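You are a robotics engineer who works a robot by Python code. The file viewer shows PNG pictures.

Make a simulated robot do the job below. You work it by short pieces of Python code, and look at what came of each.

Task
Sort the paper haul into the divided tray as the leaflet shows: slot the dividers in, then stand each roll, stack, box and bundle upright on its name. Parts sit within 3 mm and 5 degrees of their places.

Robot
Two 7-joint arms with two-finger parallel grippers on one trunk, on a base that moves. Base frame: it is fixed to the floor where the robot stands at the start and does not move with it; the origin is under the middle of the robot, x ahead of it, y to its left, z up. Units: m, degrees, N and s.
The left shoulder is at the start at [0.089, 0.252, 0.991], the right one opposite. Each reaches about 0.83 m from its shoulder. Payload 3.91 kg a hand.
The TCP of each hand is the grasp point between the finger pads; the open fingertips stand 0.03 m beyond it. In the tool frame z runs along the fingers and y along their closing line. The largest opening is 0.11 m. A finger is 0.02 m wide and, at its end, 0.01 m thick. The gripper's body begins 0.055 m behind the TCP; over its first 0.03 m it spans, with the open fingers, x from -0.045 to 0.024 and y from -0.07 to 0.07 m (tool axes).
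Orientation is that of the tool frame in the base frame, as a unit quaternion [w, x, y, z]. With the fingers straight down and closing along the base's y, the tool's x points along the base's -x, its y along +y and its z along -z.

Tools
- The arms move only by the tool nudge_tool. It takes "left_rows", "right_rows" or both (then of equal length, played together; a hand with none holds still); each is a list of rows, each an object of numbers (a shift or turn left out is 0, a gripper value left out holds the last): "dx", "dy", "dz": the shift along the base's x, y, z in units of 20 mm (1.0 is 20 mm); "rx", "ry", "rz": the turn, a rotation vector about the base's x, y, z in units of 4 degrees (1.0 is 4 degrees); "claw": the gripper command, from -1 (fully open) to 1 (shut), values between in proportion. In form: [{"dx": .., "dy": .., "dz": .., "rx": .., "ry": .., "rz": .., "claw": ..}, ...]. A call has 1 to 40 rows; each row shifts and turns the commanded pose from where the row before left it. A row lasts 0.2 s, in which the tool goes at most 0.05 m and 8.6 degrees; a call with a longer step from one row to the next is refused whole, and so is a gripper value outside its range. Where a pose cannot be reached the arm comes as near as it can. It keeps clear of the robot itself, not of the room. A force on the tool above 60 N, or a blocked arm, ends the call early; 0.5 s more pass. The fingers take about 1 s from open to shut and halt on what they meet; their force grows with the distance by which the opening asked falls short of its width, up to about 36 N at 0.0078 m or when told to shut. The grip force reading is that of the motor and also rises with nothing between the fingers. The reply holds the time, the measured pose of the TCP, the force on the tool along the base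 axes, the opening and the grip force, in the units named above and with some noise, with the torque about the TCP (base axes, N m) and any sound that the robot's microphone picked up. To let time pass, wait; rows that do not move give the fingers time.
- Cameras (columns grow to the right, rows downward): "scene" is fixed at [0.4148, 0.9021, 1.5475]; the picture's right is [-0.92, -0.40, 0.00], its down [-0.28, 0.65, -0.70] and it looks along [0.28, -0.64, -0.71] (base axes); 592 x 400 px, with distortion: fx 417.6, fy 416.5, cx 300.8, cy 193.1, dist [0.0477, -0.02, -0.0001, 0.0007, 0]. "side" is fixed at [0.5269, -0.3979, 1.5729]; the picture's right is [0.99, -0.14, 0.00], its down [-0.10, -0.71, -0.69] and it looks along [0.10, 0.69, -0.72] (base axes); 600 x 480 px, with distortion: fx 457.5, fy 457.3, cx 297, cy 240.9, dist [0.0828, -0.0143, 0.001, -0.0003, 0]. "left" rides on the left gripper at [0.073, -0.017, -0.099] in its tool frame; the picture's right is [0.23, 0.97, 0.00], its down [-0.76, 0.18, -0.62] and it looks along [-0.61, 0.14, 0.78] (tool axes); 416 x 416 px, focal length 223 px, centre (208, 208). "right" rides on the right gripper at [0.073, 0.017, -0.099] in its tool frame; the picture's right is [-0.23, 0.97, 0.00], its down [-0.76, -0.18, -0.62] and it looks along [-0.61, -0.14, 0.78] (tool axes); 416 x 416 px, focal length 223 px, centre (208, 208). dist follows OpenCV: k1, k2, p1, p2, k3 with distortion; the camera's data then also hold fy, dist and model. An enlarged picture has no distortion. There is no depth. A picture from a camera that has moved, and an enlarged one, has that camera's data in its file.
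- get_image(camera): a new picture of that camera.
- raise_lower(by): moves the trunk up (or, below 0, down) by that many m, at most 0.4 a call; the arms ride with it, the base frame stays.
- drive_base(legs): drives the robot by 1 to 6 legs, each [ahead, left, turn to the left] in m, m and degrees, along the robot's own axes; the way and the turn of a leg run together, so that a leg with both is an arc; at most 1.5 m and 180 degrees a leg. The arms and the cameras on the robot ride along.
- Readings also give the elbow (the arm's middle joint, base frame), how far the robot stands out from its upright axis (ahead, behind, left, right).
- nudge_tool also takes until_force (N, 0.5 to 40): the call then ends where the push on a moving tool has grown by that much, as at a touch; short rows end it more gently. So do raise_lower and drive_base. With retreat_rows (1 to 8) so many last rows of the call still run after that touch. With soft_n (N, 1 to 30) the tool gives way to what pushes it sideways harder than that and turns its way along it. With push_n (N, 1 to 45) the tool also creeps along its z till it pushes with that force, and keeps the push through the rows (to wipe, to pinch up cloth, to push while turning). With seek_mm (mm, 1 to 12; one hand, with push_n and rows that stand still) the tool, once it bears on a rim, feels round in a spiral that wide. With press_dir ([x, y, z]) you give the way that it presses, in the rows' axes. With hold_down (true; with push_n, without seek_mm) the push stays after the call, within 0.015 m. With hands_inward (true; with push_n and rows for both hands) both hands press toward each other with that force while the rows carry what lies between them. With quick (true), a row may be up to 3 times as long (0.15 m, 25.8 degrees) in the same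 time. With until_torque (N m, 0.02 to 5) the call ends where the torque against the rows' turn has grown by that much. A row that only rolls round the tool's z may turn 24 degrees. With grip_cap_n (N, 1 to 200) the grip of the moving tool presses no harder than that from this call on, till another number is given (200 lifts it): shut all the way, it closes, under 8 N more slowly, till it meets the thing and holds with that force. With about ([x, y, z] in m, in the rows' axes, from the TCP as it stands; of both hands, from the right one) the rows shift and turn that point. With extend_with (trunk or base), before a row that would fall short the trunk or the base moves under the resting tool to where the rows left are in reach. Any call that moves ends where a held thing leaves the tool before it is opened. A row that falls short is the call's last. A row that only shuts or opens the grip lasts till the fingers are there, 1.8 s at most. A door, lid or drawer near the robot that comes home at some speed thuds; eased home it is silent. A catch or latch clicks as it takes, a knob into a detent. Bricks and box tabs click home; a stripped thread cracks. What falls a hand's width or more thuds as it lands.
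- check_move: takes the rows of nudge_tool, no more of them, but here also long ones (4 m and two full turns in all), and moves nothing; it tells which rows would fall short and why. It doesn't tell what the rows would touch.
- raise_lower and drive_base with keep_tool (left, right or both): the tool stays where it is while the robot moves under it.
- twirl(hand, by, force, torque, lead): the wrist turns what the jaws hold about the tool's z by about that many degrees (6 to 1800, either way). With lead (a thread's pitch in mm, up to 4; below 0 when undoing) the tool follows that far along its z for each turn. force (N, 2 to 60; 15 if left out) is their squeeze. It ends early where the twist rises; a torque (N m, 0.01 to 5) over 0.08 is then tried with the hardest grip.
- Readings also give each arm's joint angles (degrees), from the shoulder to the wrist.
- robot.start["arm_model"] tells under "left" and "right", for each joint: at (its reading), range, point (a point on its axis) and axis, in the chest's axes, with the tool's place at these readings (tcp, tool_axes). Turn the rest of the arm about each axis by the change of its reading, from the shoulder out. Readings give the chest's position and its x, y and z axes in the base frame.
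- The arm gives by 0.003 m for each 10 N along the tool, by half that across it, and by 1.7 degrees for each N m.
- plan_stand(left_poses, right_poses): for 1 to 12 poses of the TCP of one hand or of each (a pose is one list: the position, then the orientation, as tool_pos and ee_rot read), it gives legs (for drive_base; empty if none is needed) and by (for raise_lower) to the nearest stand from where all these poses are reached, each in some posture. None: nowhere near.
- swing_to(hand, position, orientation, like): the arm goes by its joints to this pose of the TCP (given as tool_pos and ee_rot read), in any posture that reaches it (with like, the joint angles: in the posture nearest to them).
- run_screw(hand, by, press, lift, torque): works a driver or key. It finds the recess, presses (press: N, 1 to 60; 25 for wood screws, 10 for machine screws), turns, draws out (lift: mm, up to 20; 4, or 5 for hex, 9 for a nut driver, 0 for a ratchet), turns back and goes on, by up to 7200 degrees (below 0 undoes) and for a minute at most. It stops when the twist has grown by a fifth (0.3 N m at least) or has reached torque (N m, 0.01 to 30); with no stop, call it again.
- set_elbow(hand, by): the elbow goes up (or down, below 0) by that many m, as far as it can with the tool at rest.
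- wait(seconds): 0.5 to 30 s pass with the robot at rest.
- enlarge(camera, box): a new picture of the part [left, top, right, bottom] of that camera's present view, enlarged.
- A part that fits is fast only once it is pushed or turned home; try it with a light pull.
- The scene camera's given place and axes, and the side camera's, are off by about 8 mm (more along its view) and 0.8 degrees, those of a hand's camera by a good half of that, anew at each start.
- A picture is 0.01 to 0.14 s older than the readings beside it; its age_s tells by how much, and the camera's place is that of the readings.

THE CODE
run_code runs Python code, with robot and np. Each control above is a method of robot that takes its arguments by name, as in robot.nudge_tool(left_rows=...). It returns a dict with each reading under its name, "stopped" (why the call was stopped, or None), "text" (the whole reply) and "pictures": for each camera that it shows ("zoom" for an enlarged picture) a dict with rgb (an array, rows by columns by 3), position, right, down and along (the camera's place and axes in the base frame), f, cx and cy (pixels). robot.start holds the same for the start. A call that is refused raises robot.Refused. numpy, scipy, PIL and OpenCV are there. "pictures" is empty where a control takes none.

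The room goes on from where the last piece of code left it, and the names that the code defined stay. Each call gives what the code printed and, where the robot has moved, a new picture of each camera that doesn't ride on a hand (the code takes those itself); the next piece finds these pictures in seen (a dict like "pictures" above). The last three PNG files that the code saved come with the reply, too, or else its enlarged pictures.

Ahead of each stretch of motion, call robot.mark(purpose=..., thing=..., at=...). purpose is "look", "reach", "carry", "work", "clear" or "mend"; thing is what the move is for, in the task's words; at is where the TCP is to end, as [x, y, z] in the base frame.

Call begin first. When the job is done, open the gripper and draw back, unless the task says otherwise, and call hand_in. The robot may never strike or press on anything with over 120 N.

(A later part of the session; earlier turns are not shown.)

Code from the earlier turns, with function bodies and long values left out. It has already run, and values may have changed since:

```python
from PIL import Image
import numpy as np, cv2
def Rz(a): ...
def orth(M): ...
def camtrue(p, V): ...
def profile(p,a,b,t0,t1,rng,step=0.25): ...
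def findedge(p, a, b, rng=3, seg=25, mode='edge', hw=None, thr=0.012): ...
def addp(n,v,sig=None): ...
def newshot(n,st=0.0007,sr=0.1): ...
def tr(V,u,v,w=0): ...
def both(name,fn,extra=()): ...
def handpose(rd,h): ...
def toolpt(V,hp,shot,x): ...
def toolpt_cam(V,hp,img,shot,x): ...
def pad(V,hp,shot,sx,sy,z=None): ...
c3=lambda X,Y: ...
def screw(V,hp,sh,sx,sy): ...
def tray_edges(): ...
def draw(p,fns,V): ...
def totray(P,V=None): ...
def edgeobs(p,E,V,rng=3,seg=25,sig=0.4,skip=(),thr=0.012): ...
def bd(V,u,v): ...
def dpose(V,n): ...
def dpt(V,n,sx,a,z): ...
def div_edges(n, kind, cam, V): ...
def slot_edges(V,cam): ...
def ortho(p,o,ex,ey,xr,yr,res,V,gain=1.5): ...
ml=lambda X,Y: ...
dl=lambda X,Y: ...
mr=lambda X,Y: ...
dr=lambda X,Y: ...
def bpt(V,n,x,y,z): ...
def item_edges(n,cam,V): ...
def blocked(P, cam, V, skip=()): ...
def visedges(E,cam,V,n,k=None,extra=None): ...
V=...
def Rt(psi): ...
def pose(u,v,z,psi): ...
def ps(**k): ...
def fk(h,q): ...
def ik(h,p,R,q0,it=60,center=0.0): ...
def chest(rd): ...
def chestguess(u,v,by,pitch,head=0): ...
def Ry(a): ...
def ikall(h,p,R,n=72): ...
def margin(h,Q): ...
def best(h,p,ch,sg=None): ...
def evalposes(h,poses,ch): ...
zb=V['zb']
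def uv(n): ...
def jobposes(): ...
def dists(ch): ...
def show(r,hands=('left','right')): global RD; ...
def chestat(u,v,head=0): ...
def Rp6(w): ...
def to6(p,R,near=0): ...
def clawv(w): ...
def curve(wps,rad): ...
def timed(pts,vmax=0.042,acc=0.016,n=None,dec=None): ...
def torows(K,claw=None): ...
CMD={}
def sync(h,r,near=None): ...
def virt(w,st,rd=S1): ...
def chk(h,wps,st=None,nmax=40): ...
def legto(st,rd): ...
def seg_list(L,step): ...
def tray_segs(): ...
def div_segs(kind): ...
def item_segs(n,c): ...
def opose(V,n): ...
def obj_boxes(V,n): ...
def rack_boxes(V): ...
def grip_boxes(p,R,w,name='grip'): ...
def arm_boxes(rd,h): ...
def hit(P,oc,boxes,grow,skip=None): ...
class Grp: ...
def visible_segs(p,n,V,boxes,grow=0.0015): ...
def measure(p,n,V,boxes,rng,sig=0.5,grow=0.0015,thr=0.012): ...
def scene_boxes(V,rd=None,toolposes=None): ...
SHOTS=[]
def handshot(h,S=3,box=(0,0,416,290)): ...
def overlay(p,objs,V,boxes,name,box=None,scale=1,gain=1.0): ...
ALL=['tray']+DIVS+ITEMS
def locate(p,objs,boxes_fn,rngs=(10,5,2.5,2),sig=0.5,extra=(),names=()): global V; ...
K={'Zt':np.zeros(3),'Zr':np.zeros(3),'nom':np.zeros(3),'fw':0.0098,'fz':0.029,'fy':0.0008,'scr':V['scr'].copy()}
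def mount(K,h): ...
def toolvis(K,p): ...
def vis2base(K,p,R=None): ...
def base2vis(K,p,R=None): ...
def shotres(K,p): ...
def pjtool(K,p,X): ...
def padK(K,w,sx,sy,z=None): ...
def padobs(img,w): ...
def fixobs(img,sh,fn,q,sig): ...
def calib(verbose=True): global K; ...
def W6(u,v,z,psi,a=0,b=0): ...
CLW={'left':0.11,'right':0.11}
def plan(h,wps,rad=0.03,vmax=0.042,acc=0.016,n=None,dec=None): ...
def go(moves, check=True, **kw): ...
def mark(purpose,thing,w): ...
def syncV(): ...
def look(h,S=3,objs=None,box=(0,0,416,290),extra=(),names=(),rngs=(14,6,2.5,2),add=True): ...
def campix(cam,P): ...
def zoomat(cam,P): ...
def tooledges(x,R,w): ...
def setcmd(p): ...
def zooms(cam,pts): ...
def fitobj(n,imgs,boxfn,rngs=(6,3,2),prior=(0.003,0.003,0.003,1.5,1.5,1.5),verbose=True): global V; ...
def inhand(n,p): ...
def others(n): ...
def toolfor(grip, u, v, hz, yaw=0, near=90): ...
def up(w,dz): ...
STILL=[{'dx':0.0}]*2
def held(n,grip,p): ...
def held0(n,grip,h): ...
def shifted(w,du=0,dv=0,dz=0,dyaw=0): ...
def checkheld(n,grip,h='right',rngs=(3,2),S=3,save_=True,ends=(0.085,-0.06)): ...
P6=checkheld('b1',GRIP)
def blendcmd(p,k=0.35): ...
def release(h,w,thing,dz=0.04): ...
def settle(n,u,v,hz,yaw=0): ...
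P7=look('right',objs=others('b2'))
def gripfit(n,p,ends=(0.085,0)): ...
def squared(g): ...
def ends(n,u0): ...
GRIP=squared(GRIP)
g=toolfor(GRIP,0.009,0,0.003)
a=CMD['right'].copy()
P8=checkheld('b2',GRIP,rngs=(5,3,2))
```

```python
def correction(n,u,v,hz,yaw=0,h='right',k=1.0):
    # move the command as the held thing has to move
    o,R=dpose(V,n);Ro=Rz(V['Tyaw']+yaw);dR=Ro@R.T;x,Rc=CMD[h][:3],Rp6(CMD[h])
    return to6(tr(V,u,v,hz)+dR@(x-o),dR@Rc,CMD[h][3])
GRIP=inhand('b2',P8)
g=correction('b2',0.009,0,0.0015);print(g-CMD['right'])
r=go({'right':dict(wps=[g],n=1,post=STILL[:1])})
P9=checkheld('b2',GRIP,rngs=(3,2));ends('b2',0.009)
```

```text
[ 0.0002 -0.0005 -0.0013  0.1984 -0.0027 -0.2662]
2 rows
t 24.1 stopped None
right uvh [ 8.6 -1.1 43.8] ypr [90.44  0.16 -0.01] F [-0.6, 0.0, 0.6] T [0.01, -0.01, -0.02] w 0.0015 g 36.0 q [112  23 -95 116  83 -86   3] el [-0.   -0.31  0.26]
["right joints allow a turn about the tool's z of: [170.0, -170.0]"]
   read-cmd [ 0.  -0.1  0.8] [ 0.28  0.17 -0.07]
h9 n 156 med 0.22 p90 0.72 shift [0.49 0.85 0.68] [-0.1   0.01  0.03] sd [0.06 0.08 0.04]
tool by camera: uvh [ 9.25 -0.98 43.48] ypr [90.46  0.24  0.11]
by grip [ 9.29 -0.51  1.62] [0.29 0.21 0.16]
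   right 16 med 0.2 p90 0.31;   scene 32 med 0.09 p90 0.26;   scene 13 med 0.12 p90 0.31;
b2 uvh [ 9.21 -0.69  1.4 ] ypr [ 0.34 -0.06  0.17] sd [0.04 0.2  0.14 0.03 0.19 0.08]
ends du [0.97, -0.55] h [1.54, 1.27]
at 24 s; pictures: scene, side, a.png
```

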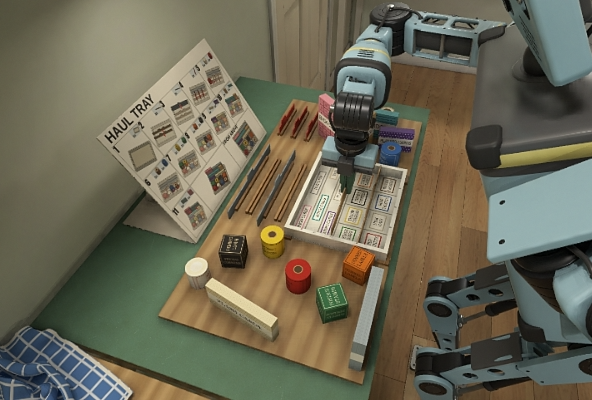

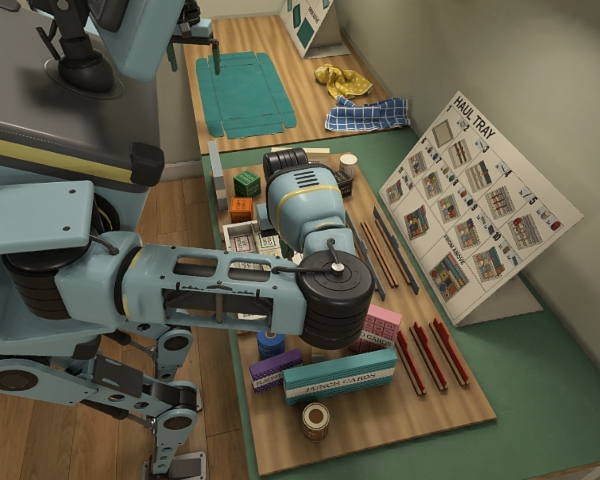

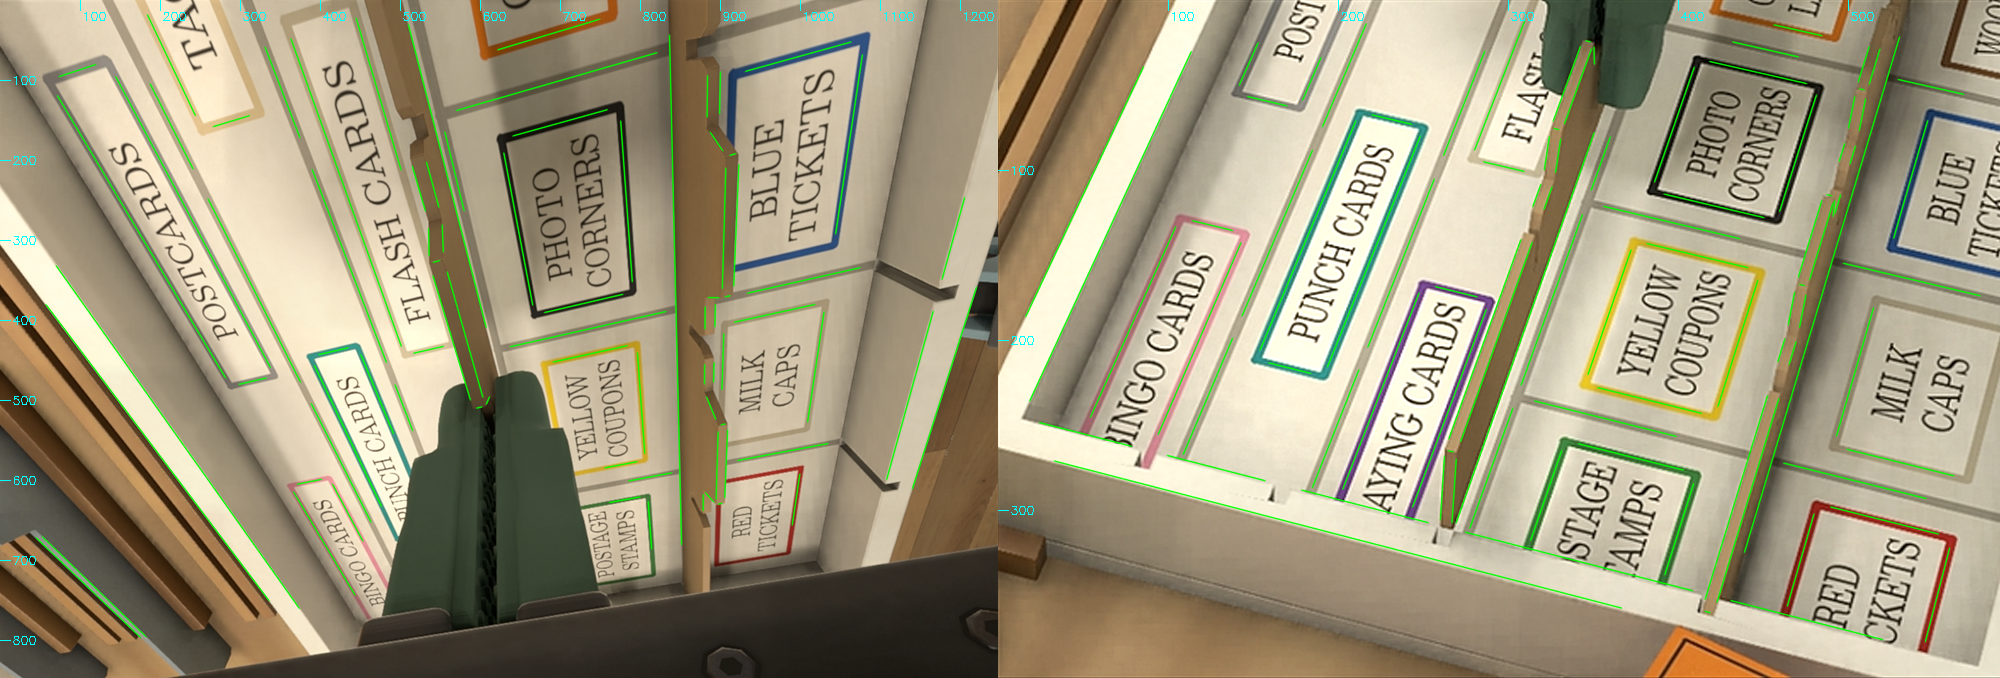

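```python
g=shifted(CMD['right'],-0.00015,0.0003,-0.0005,-0.28)
r=go({'right':dict(wps=[g],n=4)})
P10=checkheld('b2',GRIP,rngs=(3,2));ends('b2',0.009)
```

```text
4 rows
t 25.0 stopped None
right uvh [ 8.5 -1.  43.9] ypr [89.87  0.25  0.07] F [-0.9, 0.6, -0.4] T [-0.02, -0.04, -0.04] w 0.0015 g 36.2 q [112  23 -95 116  83 -86   4] el [ 0.   -0.31  0.26]
["right joints allow a turn about the tool's z of: [170.0, -170.0]"]
   read-cmd [ 0.1 -0.3  1.4] [-0.01  0.25  0.01]
h10 n 157 med 0.23 p90 0.73 shift [-0.4  -0.01  0.69] [0.06 0.02 0.11] sd [0.06 0.08 0.04]
tool by camera: uvh [ 9.14 -0.93 43.59] ypr [89.95  0.23  0.1 ]
by grip [ 9.2  -0.45  1.73] [-0.21  0.22  0.14]
   right 16 med 0.16 p90 0.29;   scene 35 med 0.09 p90 0.19;   scene 12 med 0.11 p90 0.32;
b2 uvh [ 9.15 -0.4   1.5 ] ypr [-0.13  0.21  0.15] sd [0.04 0.21 0.14 0.03 0.19 0.08]
ends du [-0.13, 0.43] h [1.04, 1.96]
at 25 s; pictures: scene, side, a.png
```

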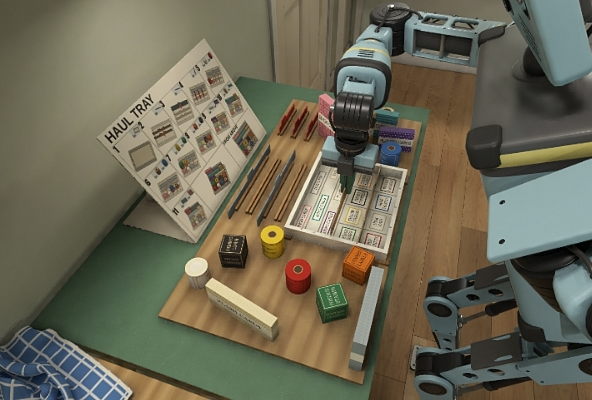

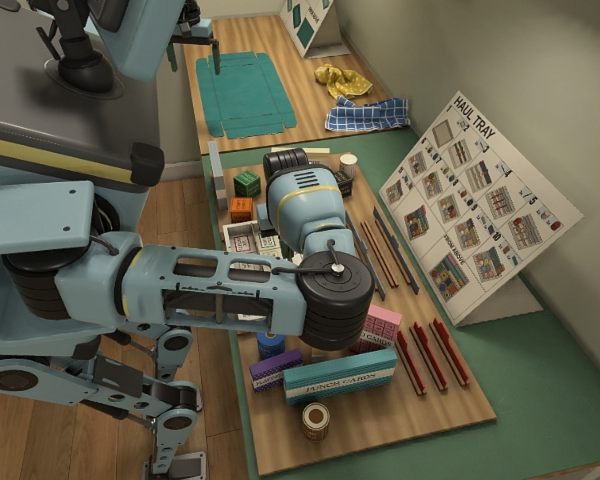

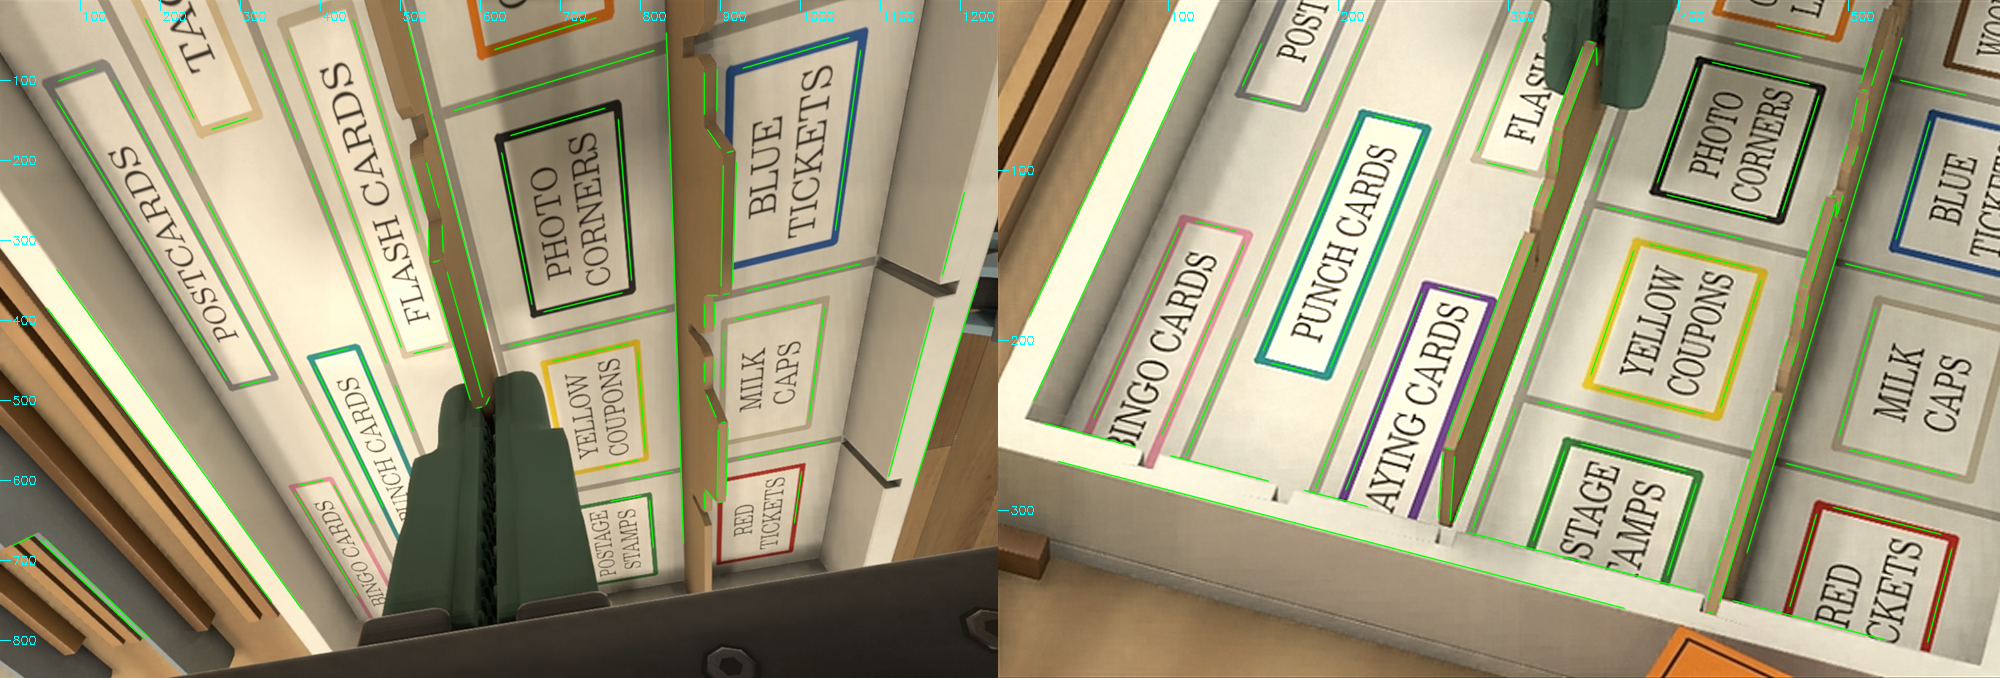

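```python
g=up(CMD['right'],-0.0292);mark('carry','brown divider',g)
r=go({'right':dict(wps=[g],vmax=0.005,acc=0.0015,dec=0.003,post=STILL[:1])},until_force=6)
if not r['stopped']: P11=checkheld('b2',GRIP,rngs=(3,2));ends('b2',0.009)
```

```text
10 rows
t 27.2 stopped None
right uvh [ 9.4 -0.1 14.4] ypr [89.87  0.25  0.07] F [0.6, 0.2, 0.0] T [0.02, -0.02, -0.04] w 0.0015 g 36.2 q [109  23 -97 115  79 -84   4] el [-0.   -0.3   0.24]
["right joints allow a turn about the tool's z of: [180.0, -170.0]"]
   read-cmd [0.9 0.7 1.1] [-0.01  0.25  0.01]
h11 n 111 med 0.24 p90 0.89 shift [0.33 0.23 0.29] [ 0.05 -0.02  0.06] sd [0.07 0.07 0.04]
tool by camera: uvh [ 8.96 -0.56 14.3 ] ypr [89.97  0.17  0.1 ]
by grip [  9.06  -0.08 -27.55] [-0.19  0.22  0.09]
   right 16 med 0.33 p90 0.53;   scene 28 med 0.18 p90 0.52;   scene 12 med 0.25 p90 1.5;
b2 uvh [  8.98   0.06 -27.86] ypr [-0.06  0.28  0.23] sd [0.05 0.22 0.15 0.04 0.21 0.09]
ends du [-0.15, 0.1] h [-28.47, -27.24]
at 27 s; pictures: scene, side, a.png
```

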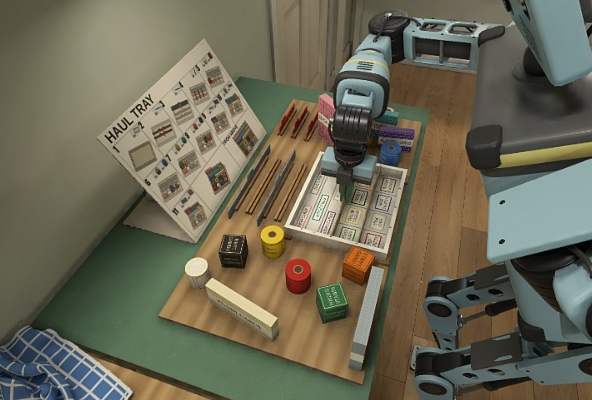

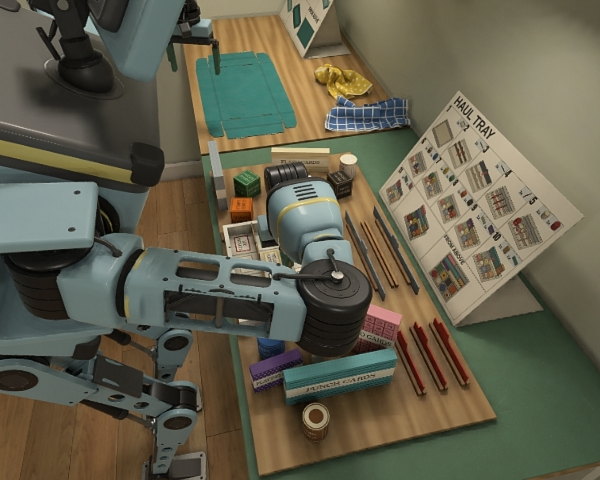

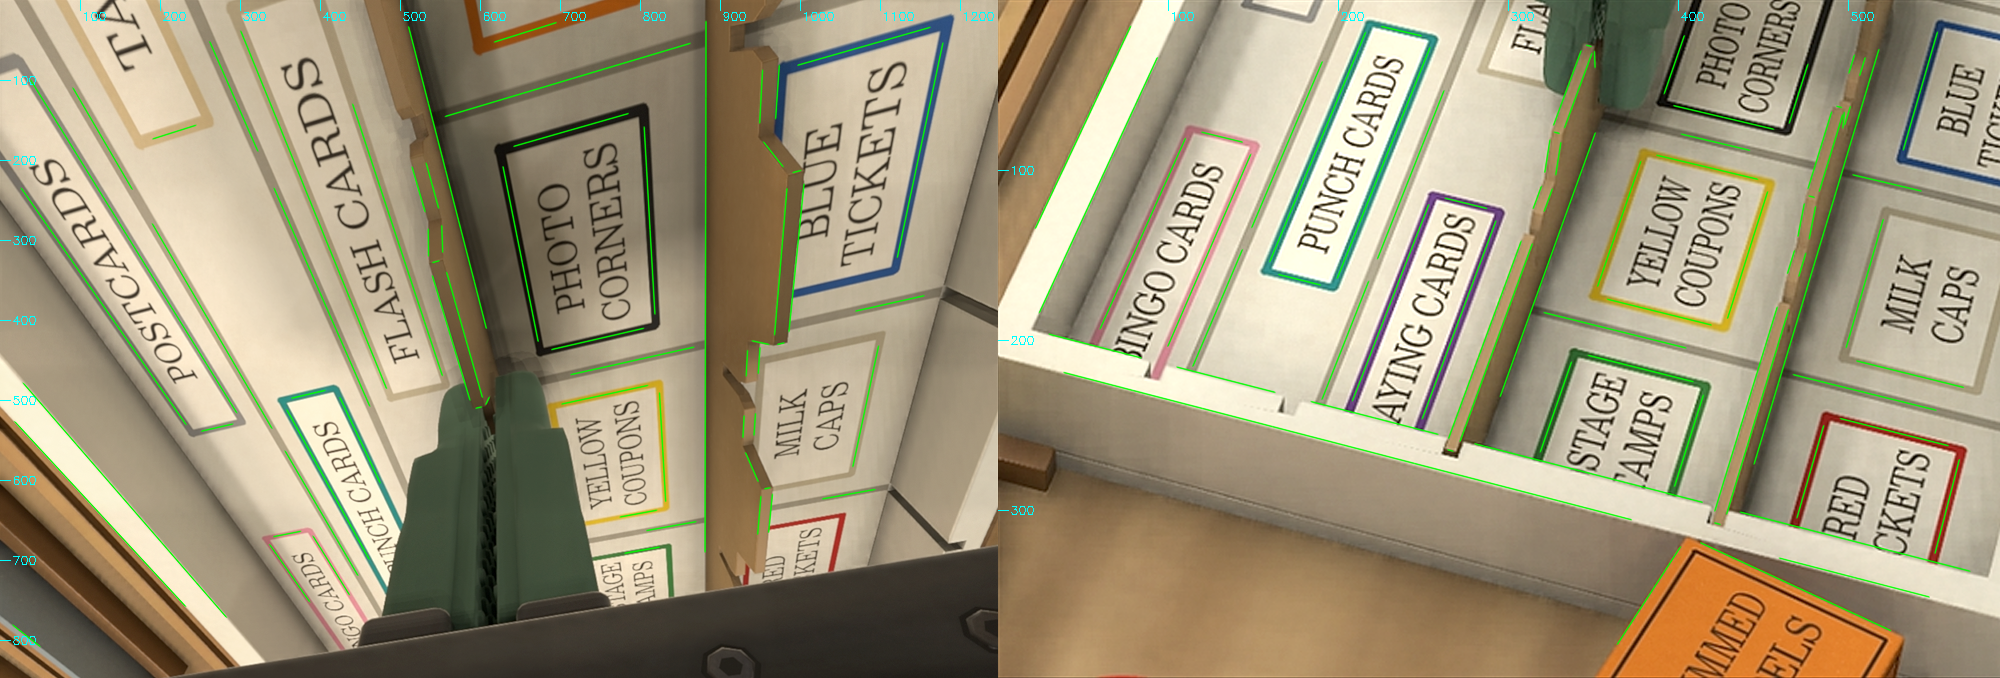

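```python
def blendpos(p,k=0.3):
    h=p['cam'];x,R=vis2base(K,*toolvis(K,p));new=to6(x,R,CMD[h][3]);d=new-CMD[h];print('cam-cmd',np.round(d*[1000,1000,1000,1,1,1],2));CMD[h]=CMD[h]+k*d*[1,1,1,0,1,1]
def stamp():
    p=robot.get_image(camera='right')['pictures']['right'];Image.fromarray(p['rgb'][:290]).save('a.png')
calib(False);syncV();blendpos(P11)
release('right',0.016,'brown divider');settle('b2',0.009,0.0,-0.028)
def fetch_long(n,u,name):
    global GRIP
    g=W6(u,0,zb+0.043,90);mark('reach',name,g)
    a=CMD['right'].copy();a[2]=g[2]+0.062
    r=go({'right':dict(wps=[a,up(g,0.062),g],rad=((0.02,0.04),(0.04,0.02)),vmax=0.04,dec=0.006,post=STILL[:1]+[{'claw':1.0}])})
    p=look('right',objs=others(n));blendpos(p,0.2);GRIP=gripfit(n,p);stamp();return p
P12=fetch_long('g1',0.180,'grey divider')
```

```text
cost 52.7
cam-cmd [ 0.14 -0.03  0.8   0.04  0.17  0.03]
t 27.8 stopped None
right uvh [ 9.5 -0.1 14.4] ypr [89.87  0.25  0.07] F [0.0, 0.6, 0.2] T [0.0, 0.0, 0.01] w 0.016 g 0.1 q [109  23 -97 115  79 -84   4] el [-0.   -0.31  0.24]
["right joints allow a turn about the tool's z of: [180.0, -170.0]"]
14 rows
t 31.0 stopped None
right uvh [179.3   0.8   8.2] ypr [90.03  0.16 -0.01] F [0.1, 0.5, 1.0] T [0.04, 0.03, -0.03] w 0.0016 g 36.2 q [109  13 -94  75  84 -82 -28] el [ 0.01 -0.25  0.24]
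["right joints allow a turn about the tool's z of: [200.0, -140.0]"]
   read-cmd [-0.4  0.9 -0.3] [ 0.06  0.16 -0.01]
h12 n 44 med 0.17 p90 0.72 shift [-1.87 -0.23 -0.26] [ 0.21 -0.14  0.01] sd [0.1  0.12 0.05]
tool by camera: uvh [179.52   1.28   8.59] ypr [89.97 -0.14 -0.21]
cam-cmd [-0.59  1.23 -0.3  -0.03 -0.14 -0.21]
   right 11 med 0.5 p90 0.7;   scene 26 med 0.09 p90 0.2;   scene 18 med 0.12 p90 0.17;
g1 uvh [179.68  -0.25 -33.86] ypr [-0.08 -0.09 -0.02] sd [0.16 0.18 0.13 0.05 0.14 0.31]
grip [ 1.68 -0.06 42.45] [[0.001, -1.0, -0.0053], [-1.0, -0.001, -0.0022], [0.0022, 0.0053, -1.0]]
at 31 s; pictures: scene, side, a.png
```

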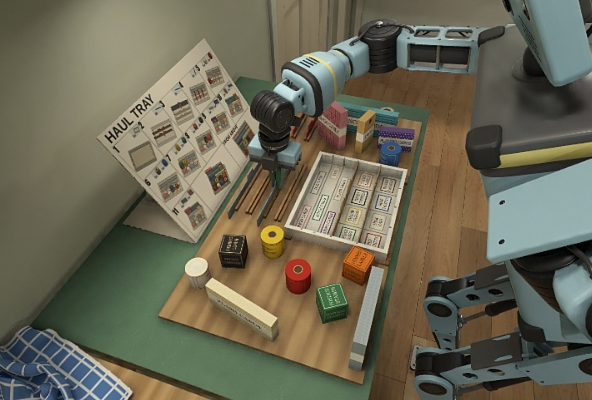

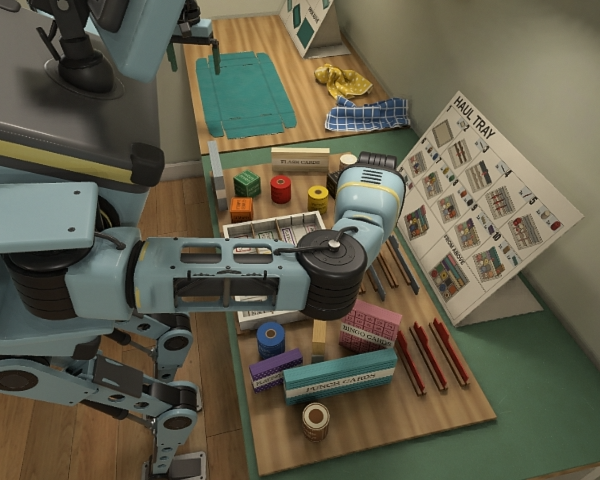

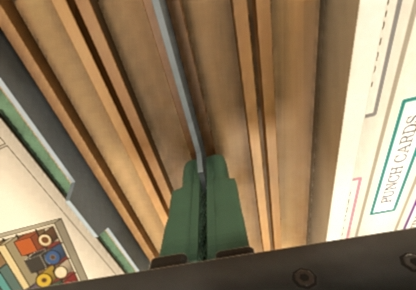

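```python
SHOTS.remove(P12)
def carry_long(n,u,name,yaw=0.08):
    global GRIP
    GRIP=squared(GRIP);Rn=np.array([[0,-1,0],[-1,0,0],[0,0,-1.]]);GRIP=(GRIP[0],orth(GRIP[1]+Rn))
    g=toolfor(GRIP,u,0,0.003,yaw);mark('carry',name,up(g,-0.031))
    a=CMD['right'].copy();a[2]=g[2]+0.026
    r=go({'right':dict(wps=[a,up(g,0.026),g],rad=((0.02,0.035),(0.035,0.018)),vmax=0.032,dec=0.006,post=STILL)})
    p=checkheld(n,GRIP,rngs=(5,3,2));ends(n,u);GRIP=inhand(n,p);return p
P13=carry_long('g1',0.045,'grey divider')
```

```text
Traceback (most recent call last):
  File "code43", line 2, in <module>
    SHOTS.remove(P12)
    ~~~~~~~~~~~~^^^^^
ValueError: The truth value of an array with more than one element is ambiguous. Use a.any() or a.all()
at 31 s; pictures: none, as the robot has not moved
```

```python
SHOTS[:]=[p for p in SHOTS if p is not P12 and p is not P7]
def carry_long(n,u,name,yaw=0.08):
    global GRIP
    GRIP=squared(GRIP);Rn=np.array([[0,-1,0],[-1,0,0],[0,0,-1.]]);GRIP=(GRIP[0],orth(GRIP[1]+Rn))
    g=toolfor(GRIP,u,0,0.003,yaw);mark('carry',name,up(g,-0.031))
    a=CMD['right'].copy();a[2]=g[2]+0.026
    r=go({'right':dict(wps=[a,up(g,0.026),g],rad=((0.02,0.035),(0.035,0.018)),vmax=0.032,dec=0.006,post=STILL)})
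    p=checkheld(n,GRIP,rngs=(5,3,2));ends(n,u);GRIP=inhand(n,p);return p
P13=carry_long('g1',0.045,'grey divider')
```

```text
12 rows
t 33.5 stopped None
right uvh [44.1  2.3 45.8] ypr [89.87  0.08  0.08] F [0.9, -0.4, 0.1] T [0.0, -0.01, 0.0] w 0.0016 g 36.4 q [112  22 -94 109  84 -86  -2] el [ 0.   -0.3   0.26]
["right joints allow a turn about the tool's z of: [180.0, -170.0]"]
   read-cmd [-0.6  0.9  0.7] [-0.18  0.09  0.23]
h13 n 161 med 0.2 p90 0.85 shift [0.36 0.1  0.58] [-0.    0.08  0.06] sd [0.06 0.08 0.04]
tool by camera: uvh [45.    1.99 45.61] ypr [90.01  0.1  -0.07]
by grip [44.98  0.36  3.16] [ 0.01 -0.08  0.1 ]
   right 17 med 0.5 p90 1.32;   scene 36 med 0.12 p90 0.27;   scene 11 med 0.26 p90 0.43;
g1 uvh [45.07  0.52  2.84] ypr [ 0.01 -0.12  0.1 ] sd [0.05 0.23 0.15 0.04 0.19 0.1 ]
ends du [0.08, 0.06] h [3.1, 2.57]
at 34 s; pictures: scene, side, a.png
```

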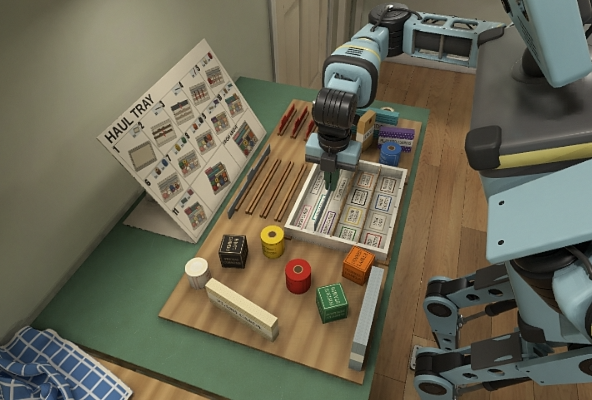

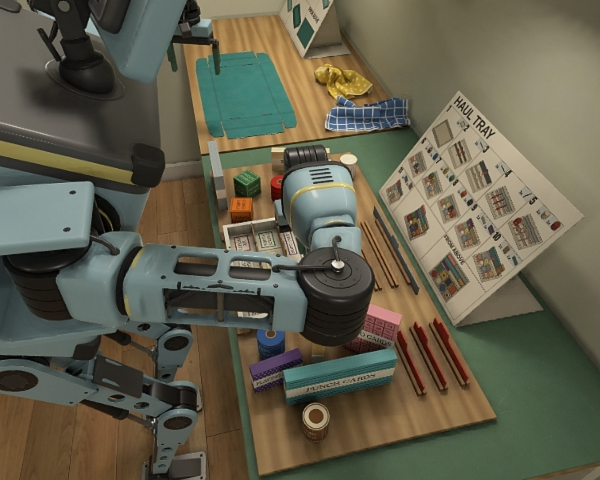

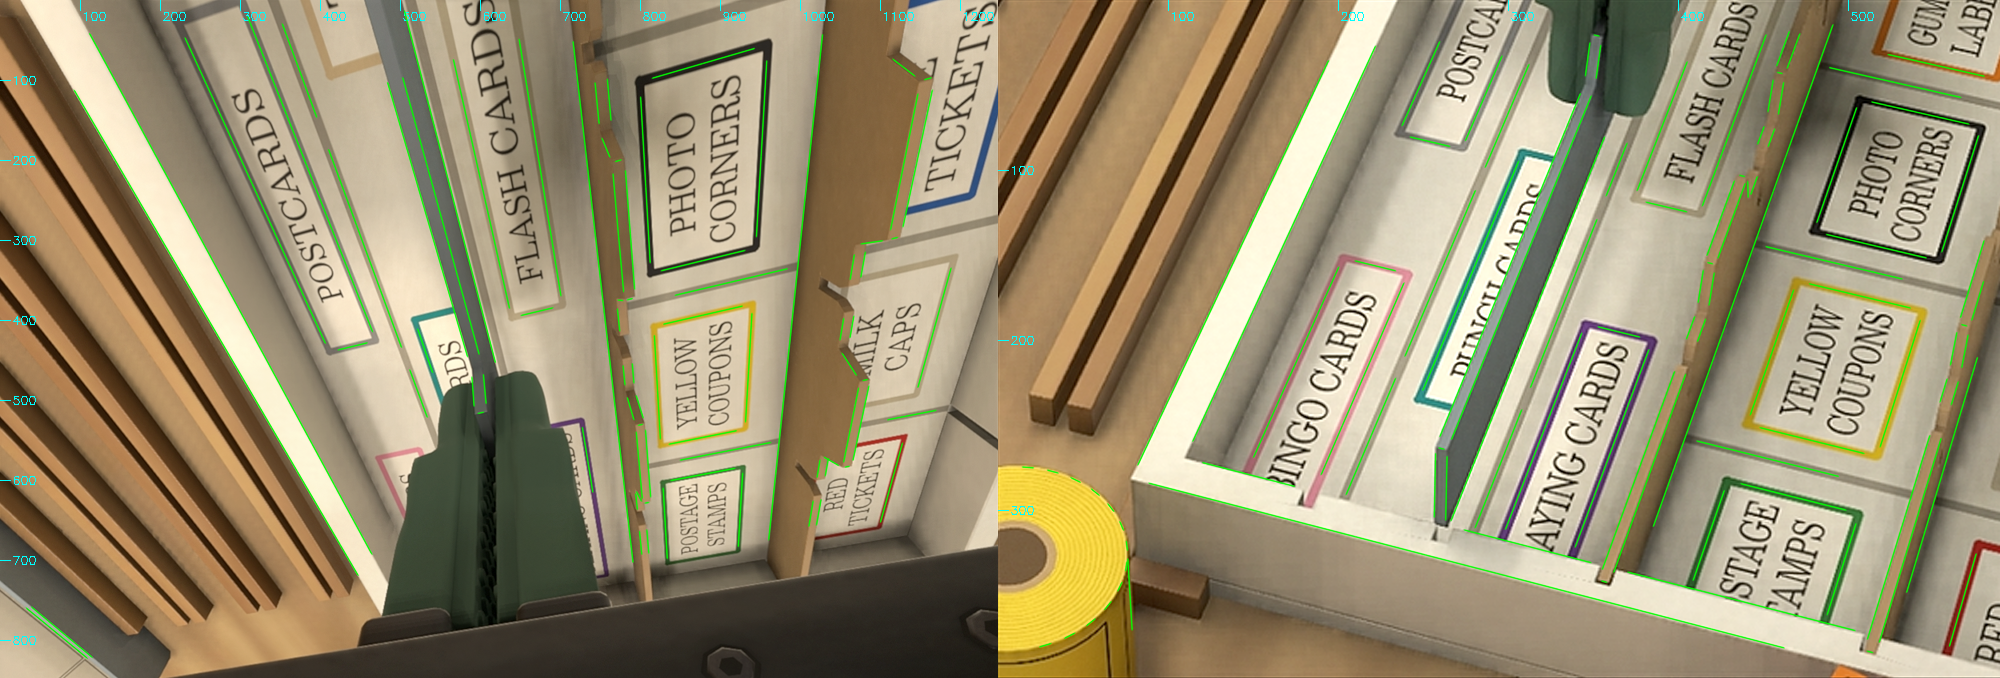

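```python
def insert_long(n,u,name,du=0,dv=0,dyaw=0):
    hz=totray(V[n][:3])[2]
    a=shifted(CMD['right'],du,0,-0.0015,dyaw);g=shifted(a,0,dv,-(hz+0.028)+0.0015);mark('carry',name,g)
    r=go({'right':dict(wps=[a,g],rad=0.0005,vmax=0.005,acc=0.0015,dec=0.003,post=STILL[:1])},until_force=6)
    if not r['stopped']:
        p=checkheld(n,GRIP,rngs=(3,2));ends(n,u);return p
P14=insert_long('g1',0.045,'grey divider',dv=-0.0005)
```

```text
10 rows
t 35.7 stopped None
right uvh [45.   1.5 14.6] ypr [89.87  0.    0.  ] F [0.4, 0.4, 0.4] T [0.01, 0.0, 0.02] w 0.0016 g 35.7 q [110  22 -97 108  81 -83  -3] el [ 0.   -0.3   0.25]
["right joints allow a turn about the tool's z of: [180.0, -170.0]"]
   read-cmd [0.3 0.6 0.4] [-0.18  0.    0.15]
h14 n 112 med 0.28 p90 0.92 shift [ 0.   -0.55  0.14] [-0.04  0.06  0.01] sd [0.06 0.08 0.04]
tool by camera: uvh [45.03  0.92 15.28] ypr [90.04  0.09  0.01]
by grip [ 45.1   -0.61 -27.49] [ 0.04 -0.2   0.1 ]
   right 16 med 0.39 p90 0.78;   scene 29 med 0.28 p90 0.61;   scene 11 med 0.38 p90 0.6;
g1 uvh [ 44.99   1.66 -27.41] ypr [0.52 2.53 0.19] sd [0.1  0.64 0.16 0.14 0.75 0.11]
ends du [1.15, -1.17] h [-33.02, -21.81]
at 36 s; pictures: scene, side, a.png
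```

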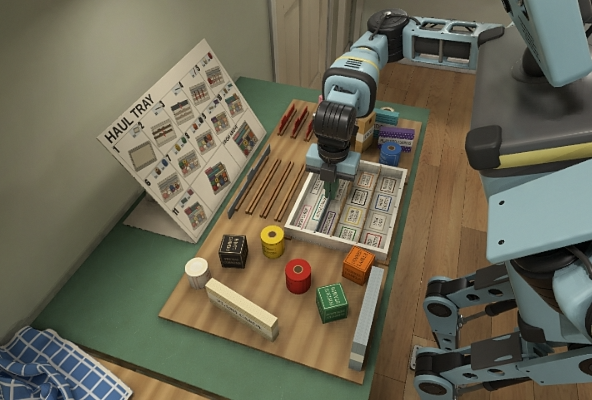

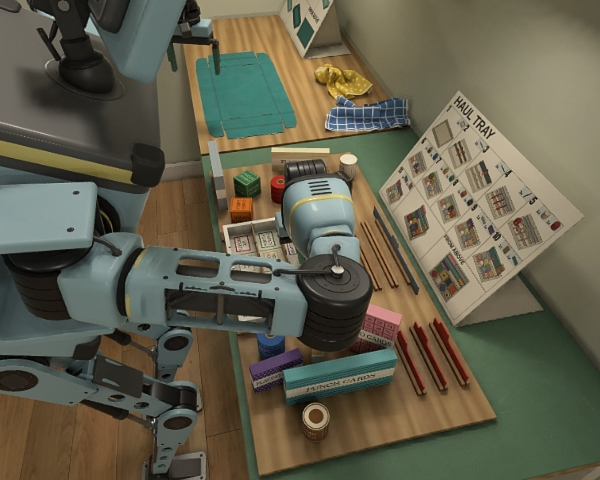

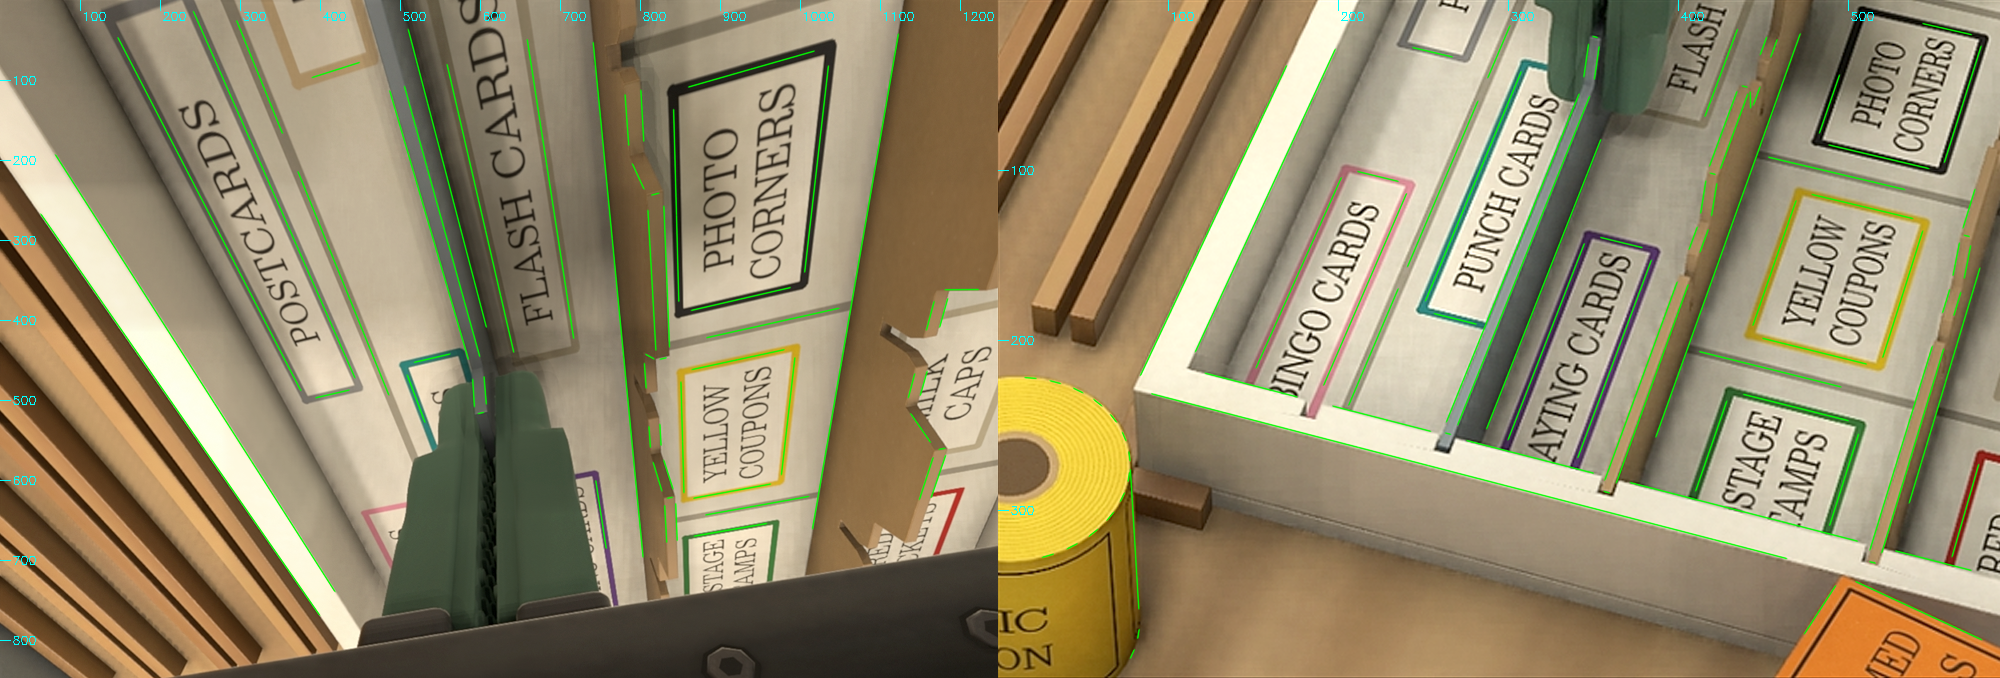

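```python
calib(False);syncV();blendpos(P14,0.35)
release('right',0.016,'grey divider');settle('g1',0.045,0.0,-0.028)
P15=fetch_long('g2',0.252,'grey divider');SHOTS.pop();
```

```text
cost 57.5
cam-cmd [ 0.07 -0.07  0.67 -0.05  0.09  0.16]
t 36.3 stopped None
right uvh [45.   1.5 14.5] ypr [89.87  0.    0.  ] F [-0.3, 0.5, 0.4] T [-0.01, 0.01, 0.0] w 0.0159 g 0.1 q [110  22 -97 108  81 -83  -3] el [ 0.   -0.3   0.25]
["right joints allow a turn about the tool's z of: [180.0, -170.0]"]
14 rows
t 39.6 stopped None
right uvh [251.7   0.5   8.6] ypr [90.03 -0.08 -0.08] F [0.5, 0.0, 0.7] T [-0.02, 0.01, 0.03] w 0.0016 g 36.0 q [109   3 -92  47  86 -83 -45] el [ 0.01 -0.19  0.24]
["right joints allow a turn about the tool's z of: [220.0, -120.0]"]
   read-cmd [-0.   0.7 -0. ] [ 0.07 -0.08 -0.07]
Traceback (most recent call last):
  File "code46", line 4, in <module>
    P15=fetch_long('g2',0.252,'grey divider');SHOTS.pop();
  File "code42", line 13, in fetch_long
    p=look('right',objs=others(n));blendpos(p,0.2);GRIP=gripfit(n,p);stamp();return p
  File "code31", line 11, in look
    G=locate(p,objs or ALL,bx,rngs=rngs,extra=extra,names=names);p['bx']=bx;p['G']=G
  File "code28", line 8, in locate
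    V,sd,c=solve(V,[p['shot']+'_t',p['shot']+'_r']+list(names),G,PRI,nfev=15)
           ~~~~~^^^^^^^^^^^^^^^^^^^^^^^^^^^^^^^^^^^^^^^^^^^^^^^^^^^^^^^^^^^^^
ValueError: need at least one array to concatenate
at 40 s; pictures: scene, side, 466_zoom.png, 467_zoom.png, 468_zoom.png
```

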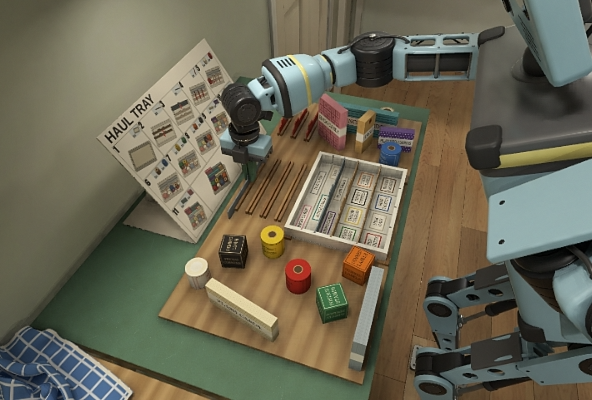

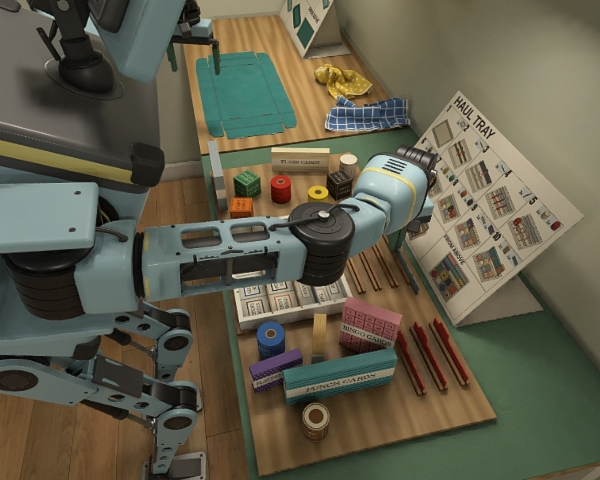

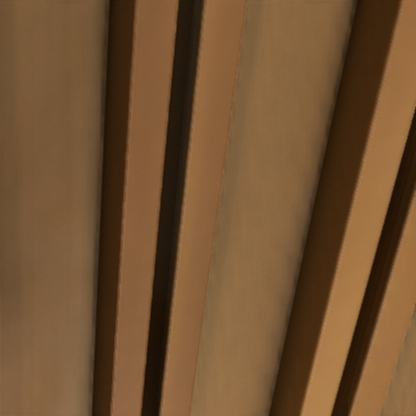

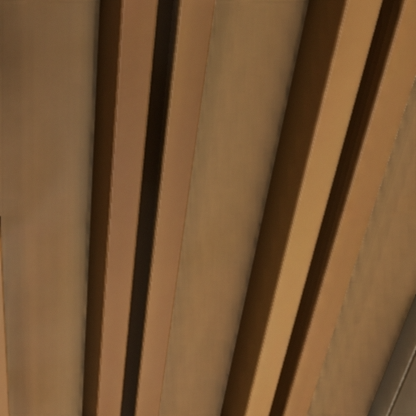

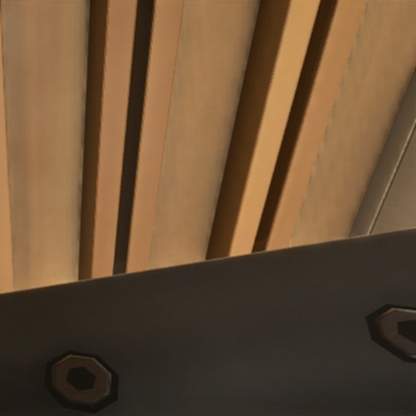

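```python
p=handshot('right',3,(138,0,277,230));p['true']=camtrue(p,V)
bx=lambda V:scene_boxes(V,p['rd'],{'right':toolvis(K,p)})
fitobj('g2',[p],bx,rngs=(14,7,3,2),prior=(0.002,0.002,0.001,0.15,0.15,0.15));GRIP=inhand('g2',p);print(np.round(GRIP[0]*1000,2),GRIP[1])
gp=GRIP[0].copy();print(gp)
assert abs(gp[0])<0.003 and abs(gp[2]-0.0428)<0.002
P16=carry_long('g2',0.075,'grey divider')
```

```text
right 16 med 0.22 p90 0.47;
g2 uvh [252.74  -0.42 -34.41] ypr [-0.02  0.   -0.27] sd [0.11 0.52 0.87 0.09 0.15 0.11]
[ 0.07 -0.08 42.67] [[-0.     -1.     -0.0007]
 [-1.      0.      0.0025]
 [-0.0025  0.0007 -1.    ]]
[ 0.0001 -0.0001  0.0427]
14 rows
t 42.5 stopped None
right uvh [74.1 -1.  44.7] ypr [90.03 -0.08 -0.08] F [-0.2, 0.2, 1.3] T [-0.01, 0.0, -0.04] w 0.0016 g 36.1 q [112  21 -94 103  85 -85  -8] el [ 0.   -0.3   0.26]
["right joints allow a turn about the tool's z of: [180.0, -160.0]"]
   read-cmd [-0.4 -1.  -0.7] [-0.01 -0.08 -0.05]
h17 n 153 med 0.35 p90 1.01 shift [ 1.11 -0.21  0.47] [0.06 0.05 0.03] sd [0.07 0.12 0.06]
tool by camera: uvh [74.39  0.02 45.45] ypr [90.02  0.06 -0.03]
by grip [74.39 -0.03  2.78] [0.02 0.01 0.06]
   right 16 med 0.28 p90 0.79;   scene 34 med 0.13 p90 0.3;   scene 11 med 0.31 p90 0.72;
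g2 uvh [74.4   0.14  2.33] ypr [ 0.03 -0.09  0.14] sd [0.05 0.23 0.15 0.04 0.19 0.1 ]
ends du [-0.53, -0.68] h [2.53, 2.12]
at 43 s; pictures: scene, side, a.png
```

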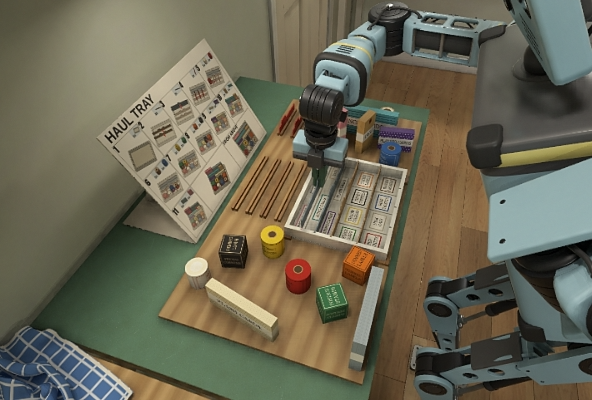

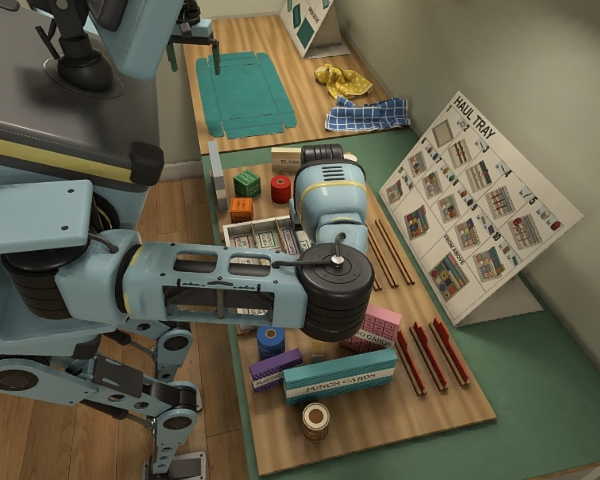

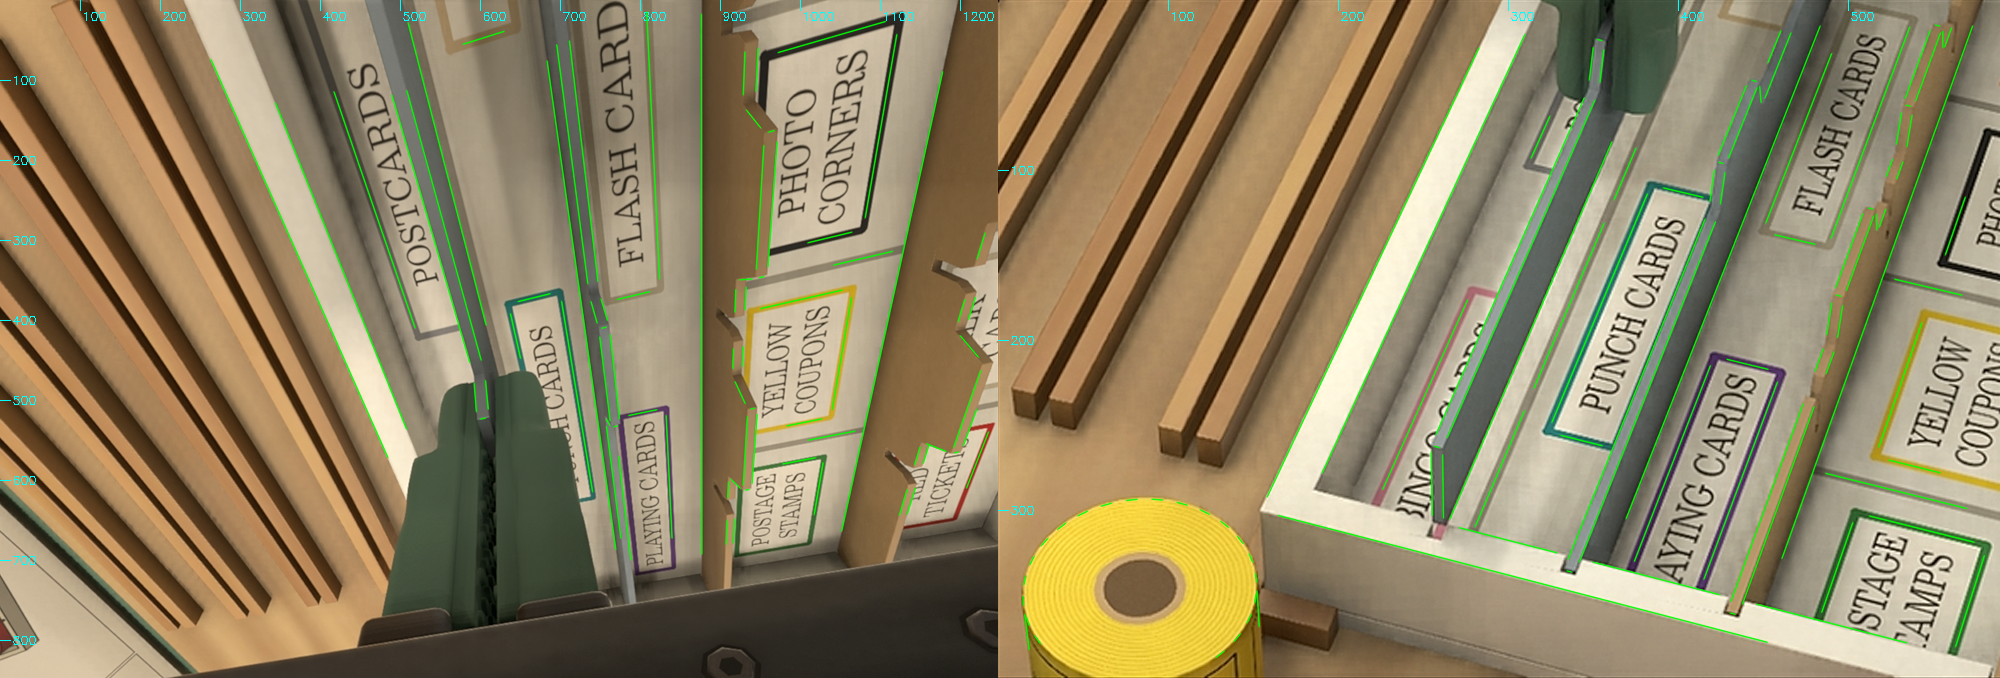

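```python
g=shifted(CMD['right'],0.00055,0,-0.0008)
r=go({'right':dict(wps=[g],n=2)})
P17=checkheld('g2',GRIP,rngs=(3,2));ends('g2',0.075)
```

```text
2 rows
t 43.0 stopped None
right uvh [74.3 -0.2 45.6] ypr [90.03  0.08 -0.08] F [0.5, 0.0, -0.4] T [-0.02, -0.01, -0.01] w 0.0016 g 36.4 q [112  21 -94 103  85 -85  -8] el [ 0.   -0.3   0.26]
["right joints allow a turn about the tool's z of: [180.0, -160.0]"]
   read-cmd [-0.9 -0.2  1. ] [-0.01  0.08 -0.06]
h18 n 148 med 0.29 p90 1.01 shift [-0.06  0.86  0.8 ] [0.05 0.05 0.03] sd [0.07 0.13 0.06]
tool by camera: uvh [75.55  0.18 45.47] ypr [89.98  0.08 -0.02]
by grip [75.54  0.29  2.35] [ 0.   -0.1   0.16]
   right 16 med 0.29 p90 0.95;   scene 36 med 0.14 p90 0.42;   scene 11 med 0.28 p90 0.44;
g2 uvh [75.56  0.29  2.37] ypr [-0.   -0.07  0.12] sd [0.05 0.23 0.15 0.04 0.18 0.1 ]
ends du [0.55, 0.56] h [2.53, 2.22]
at 43 s; pictures: scene, side, a.png
```

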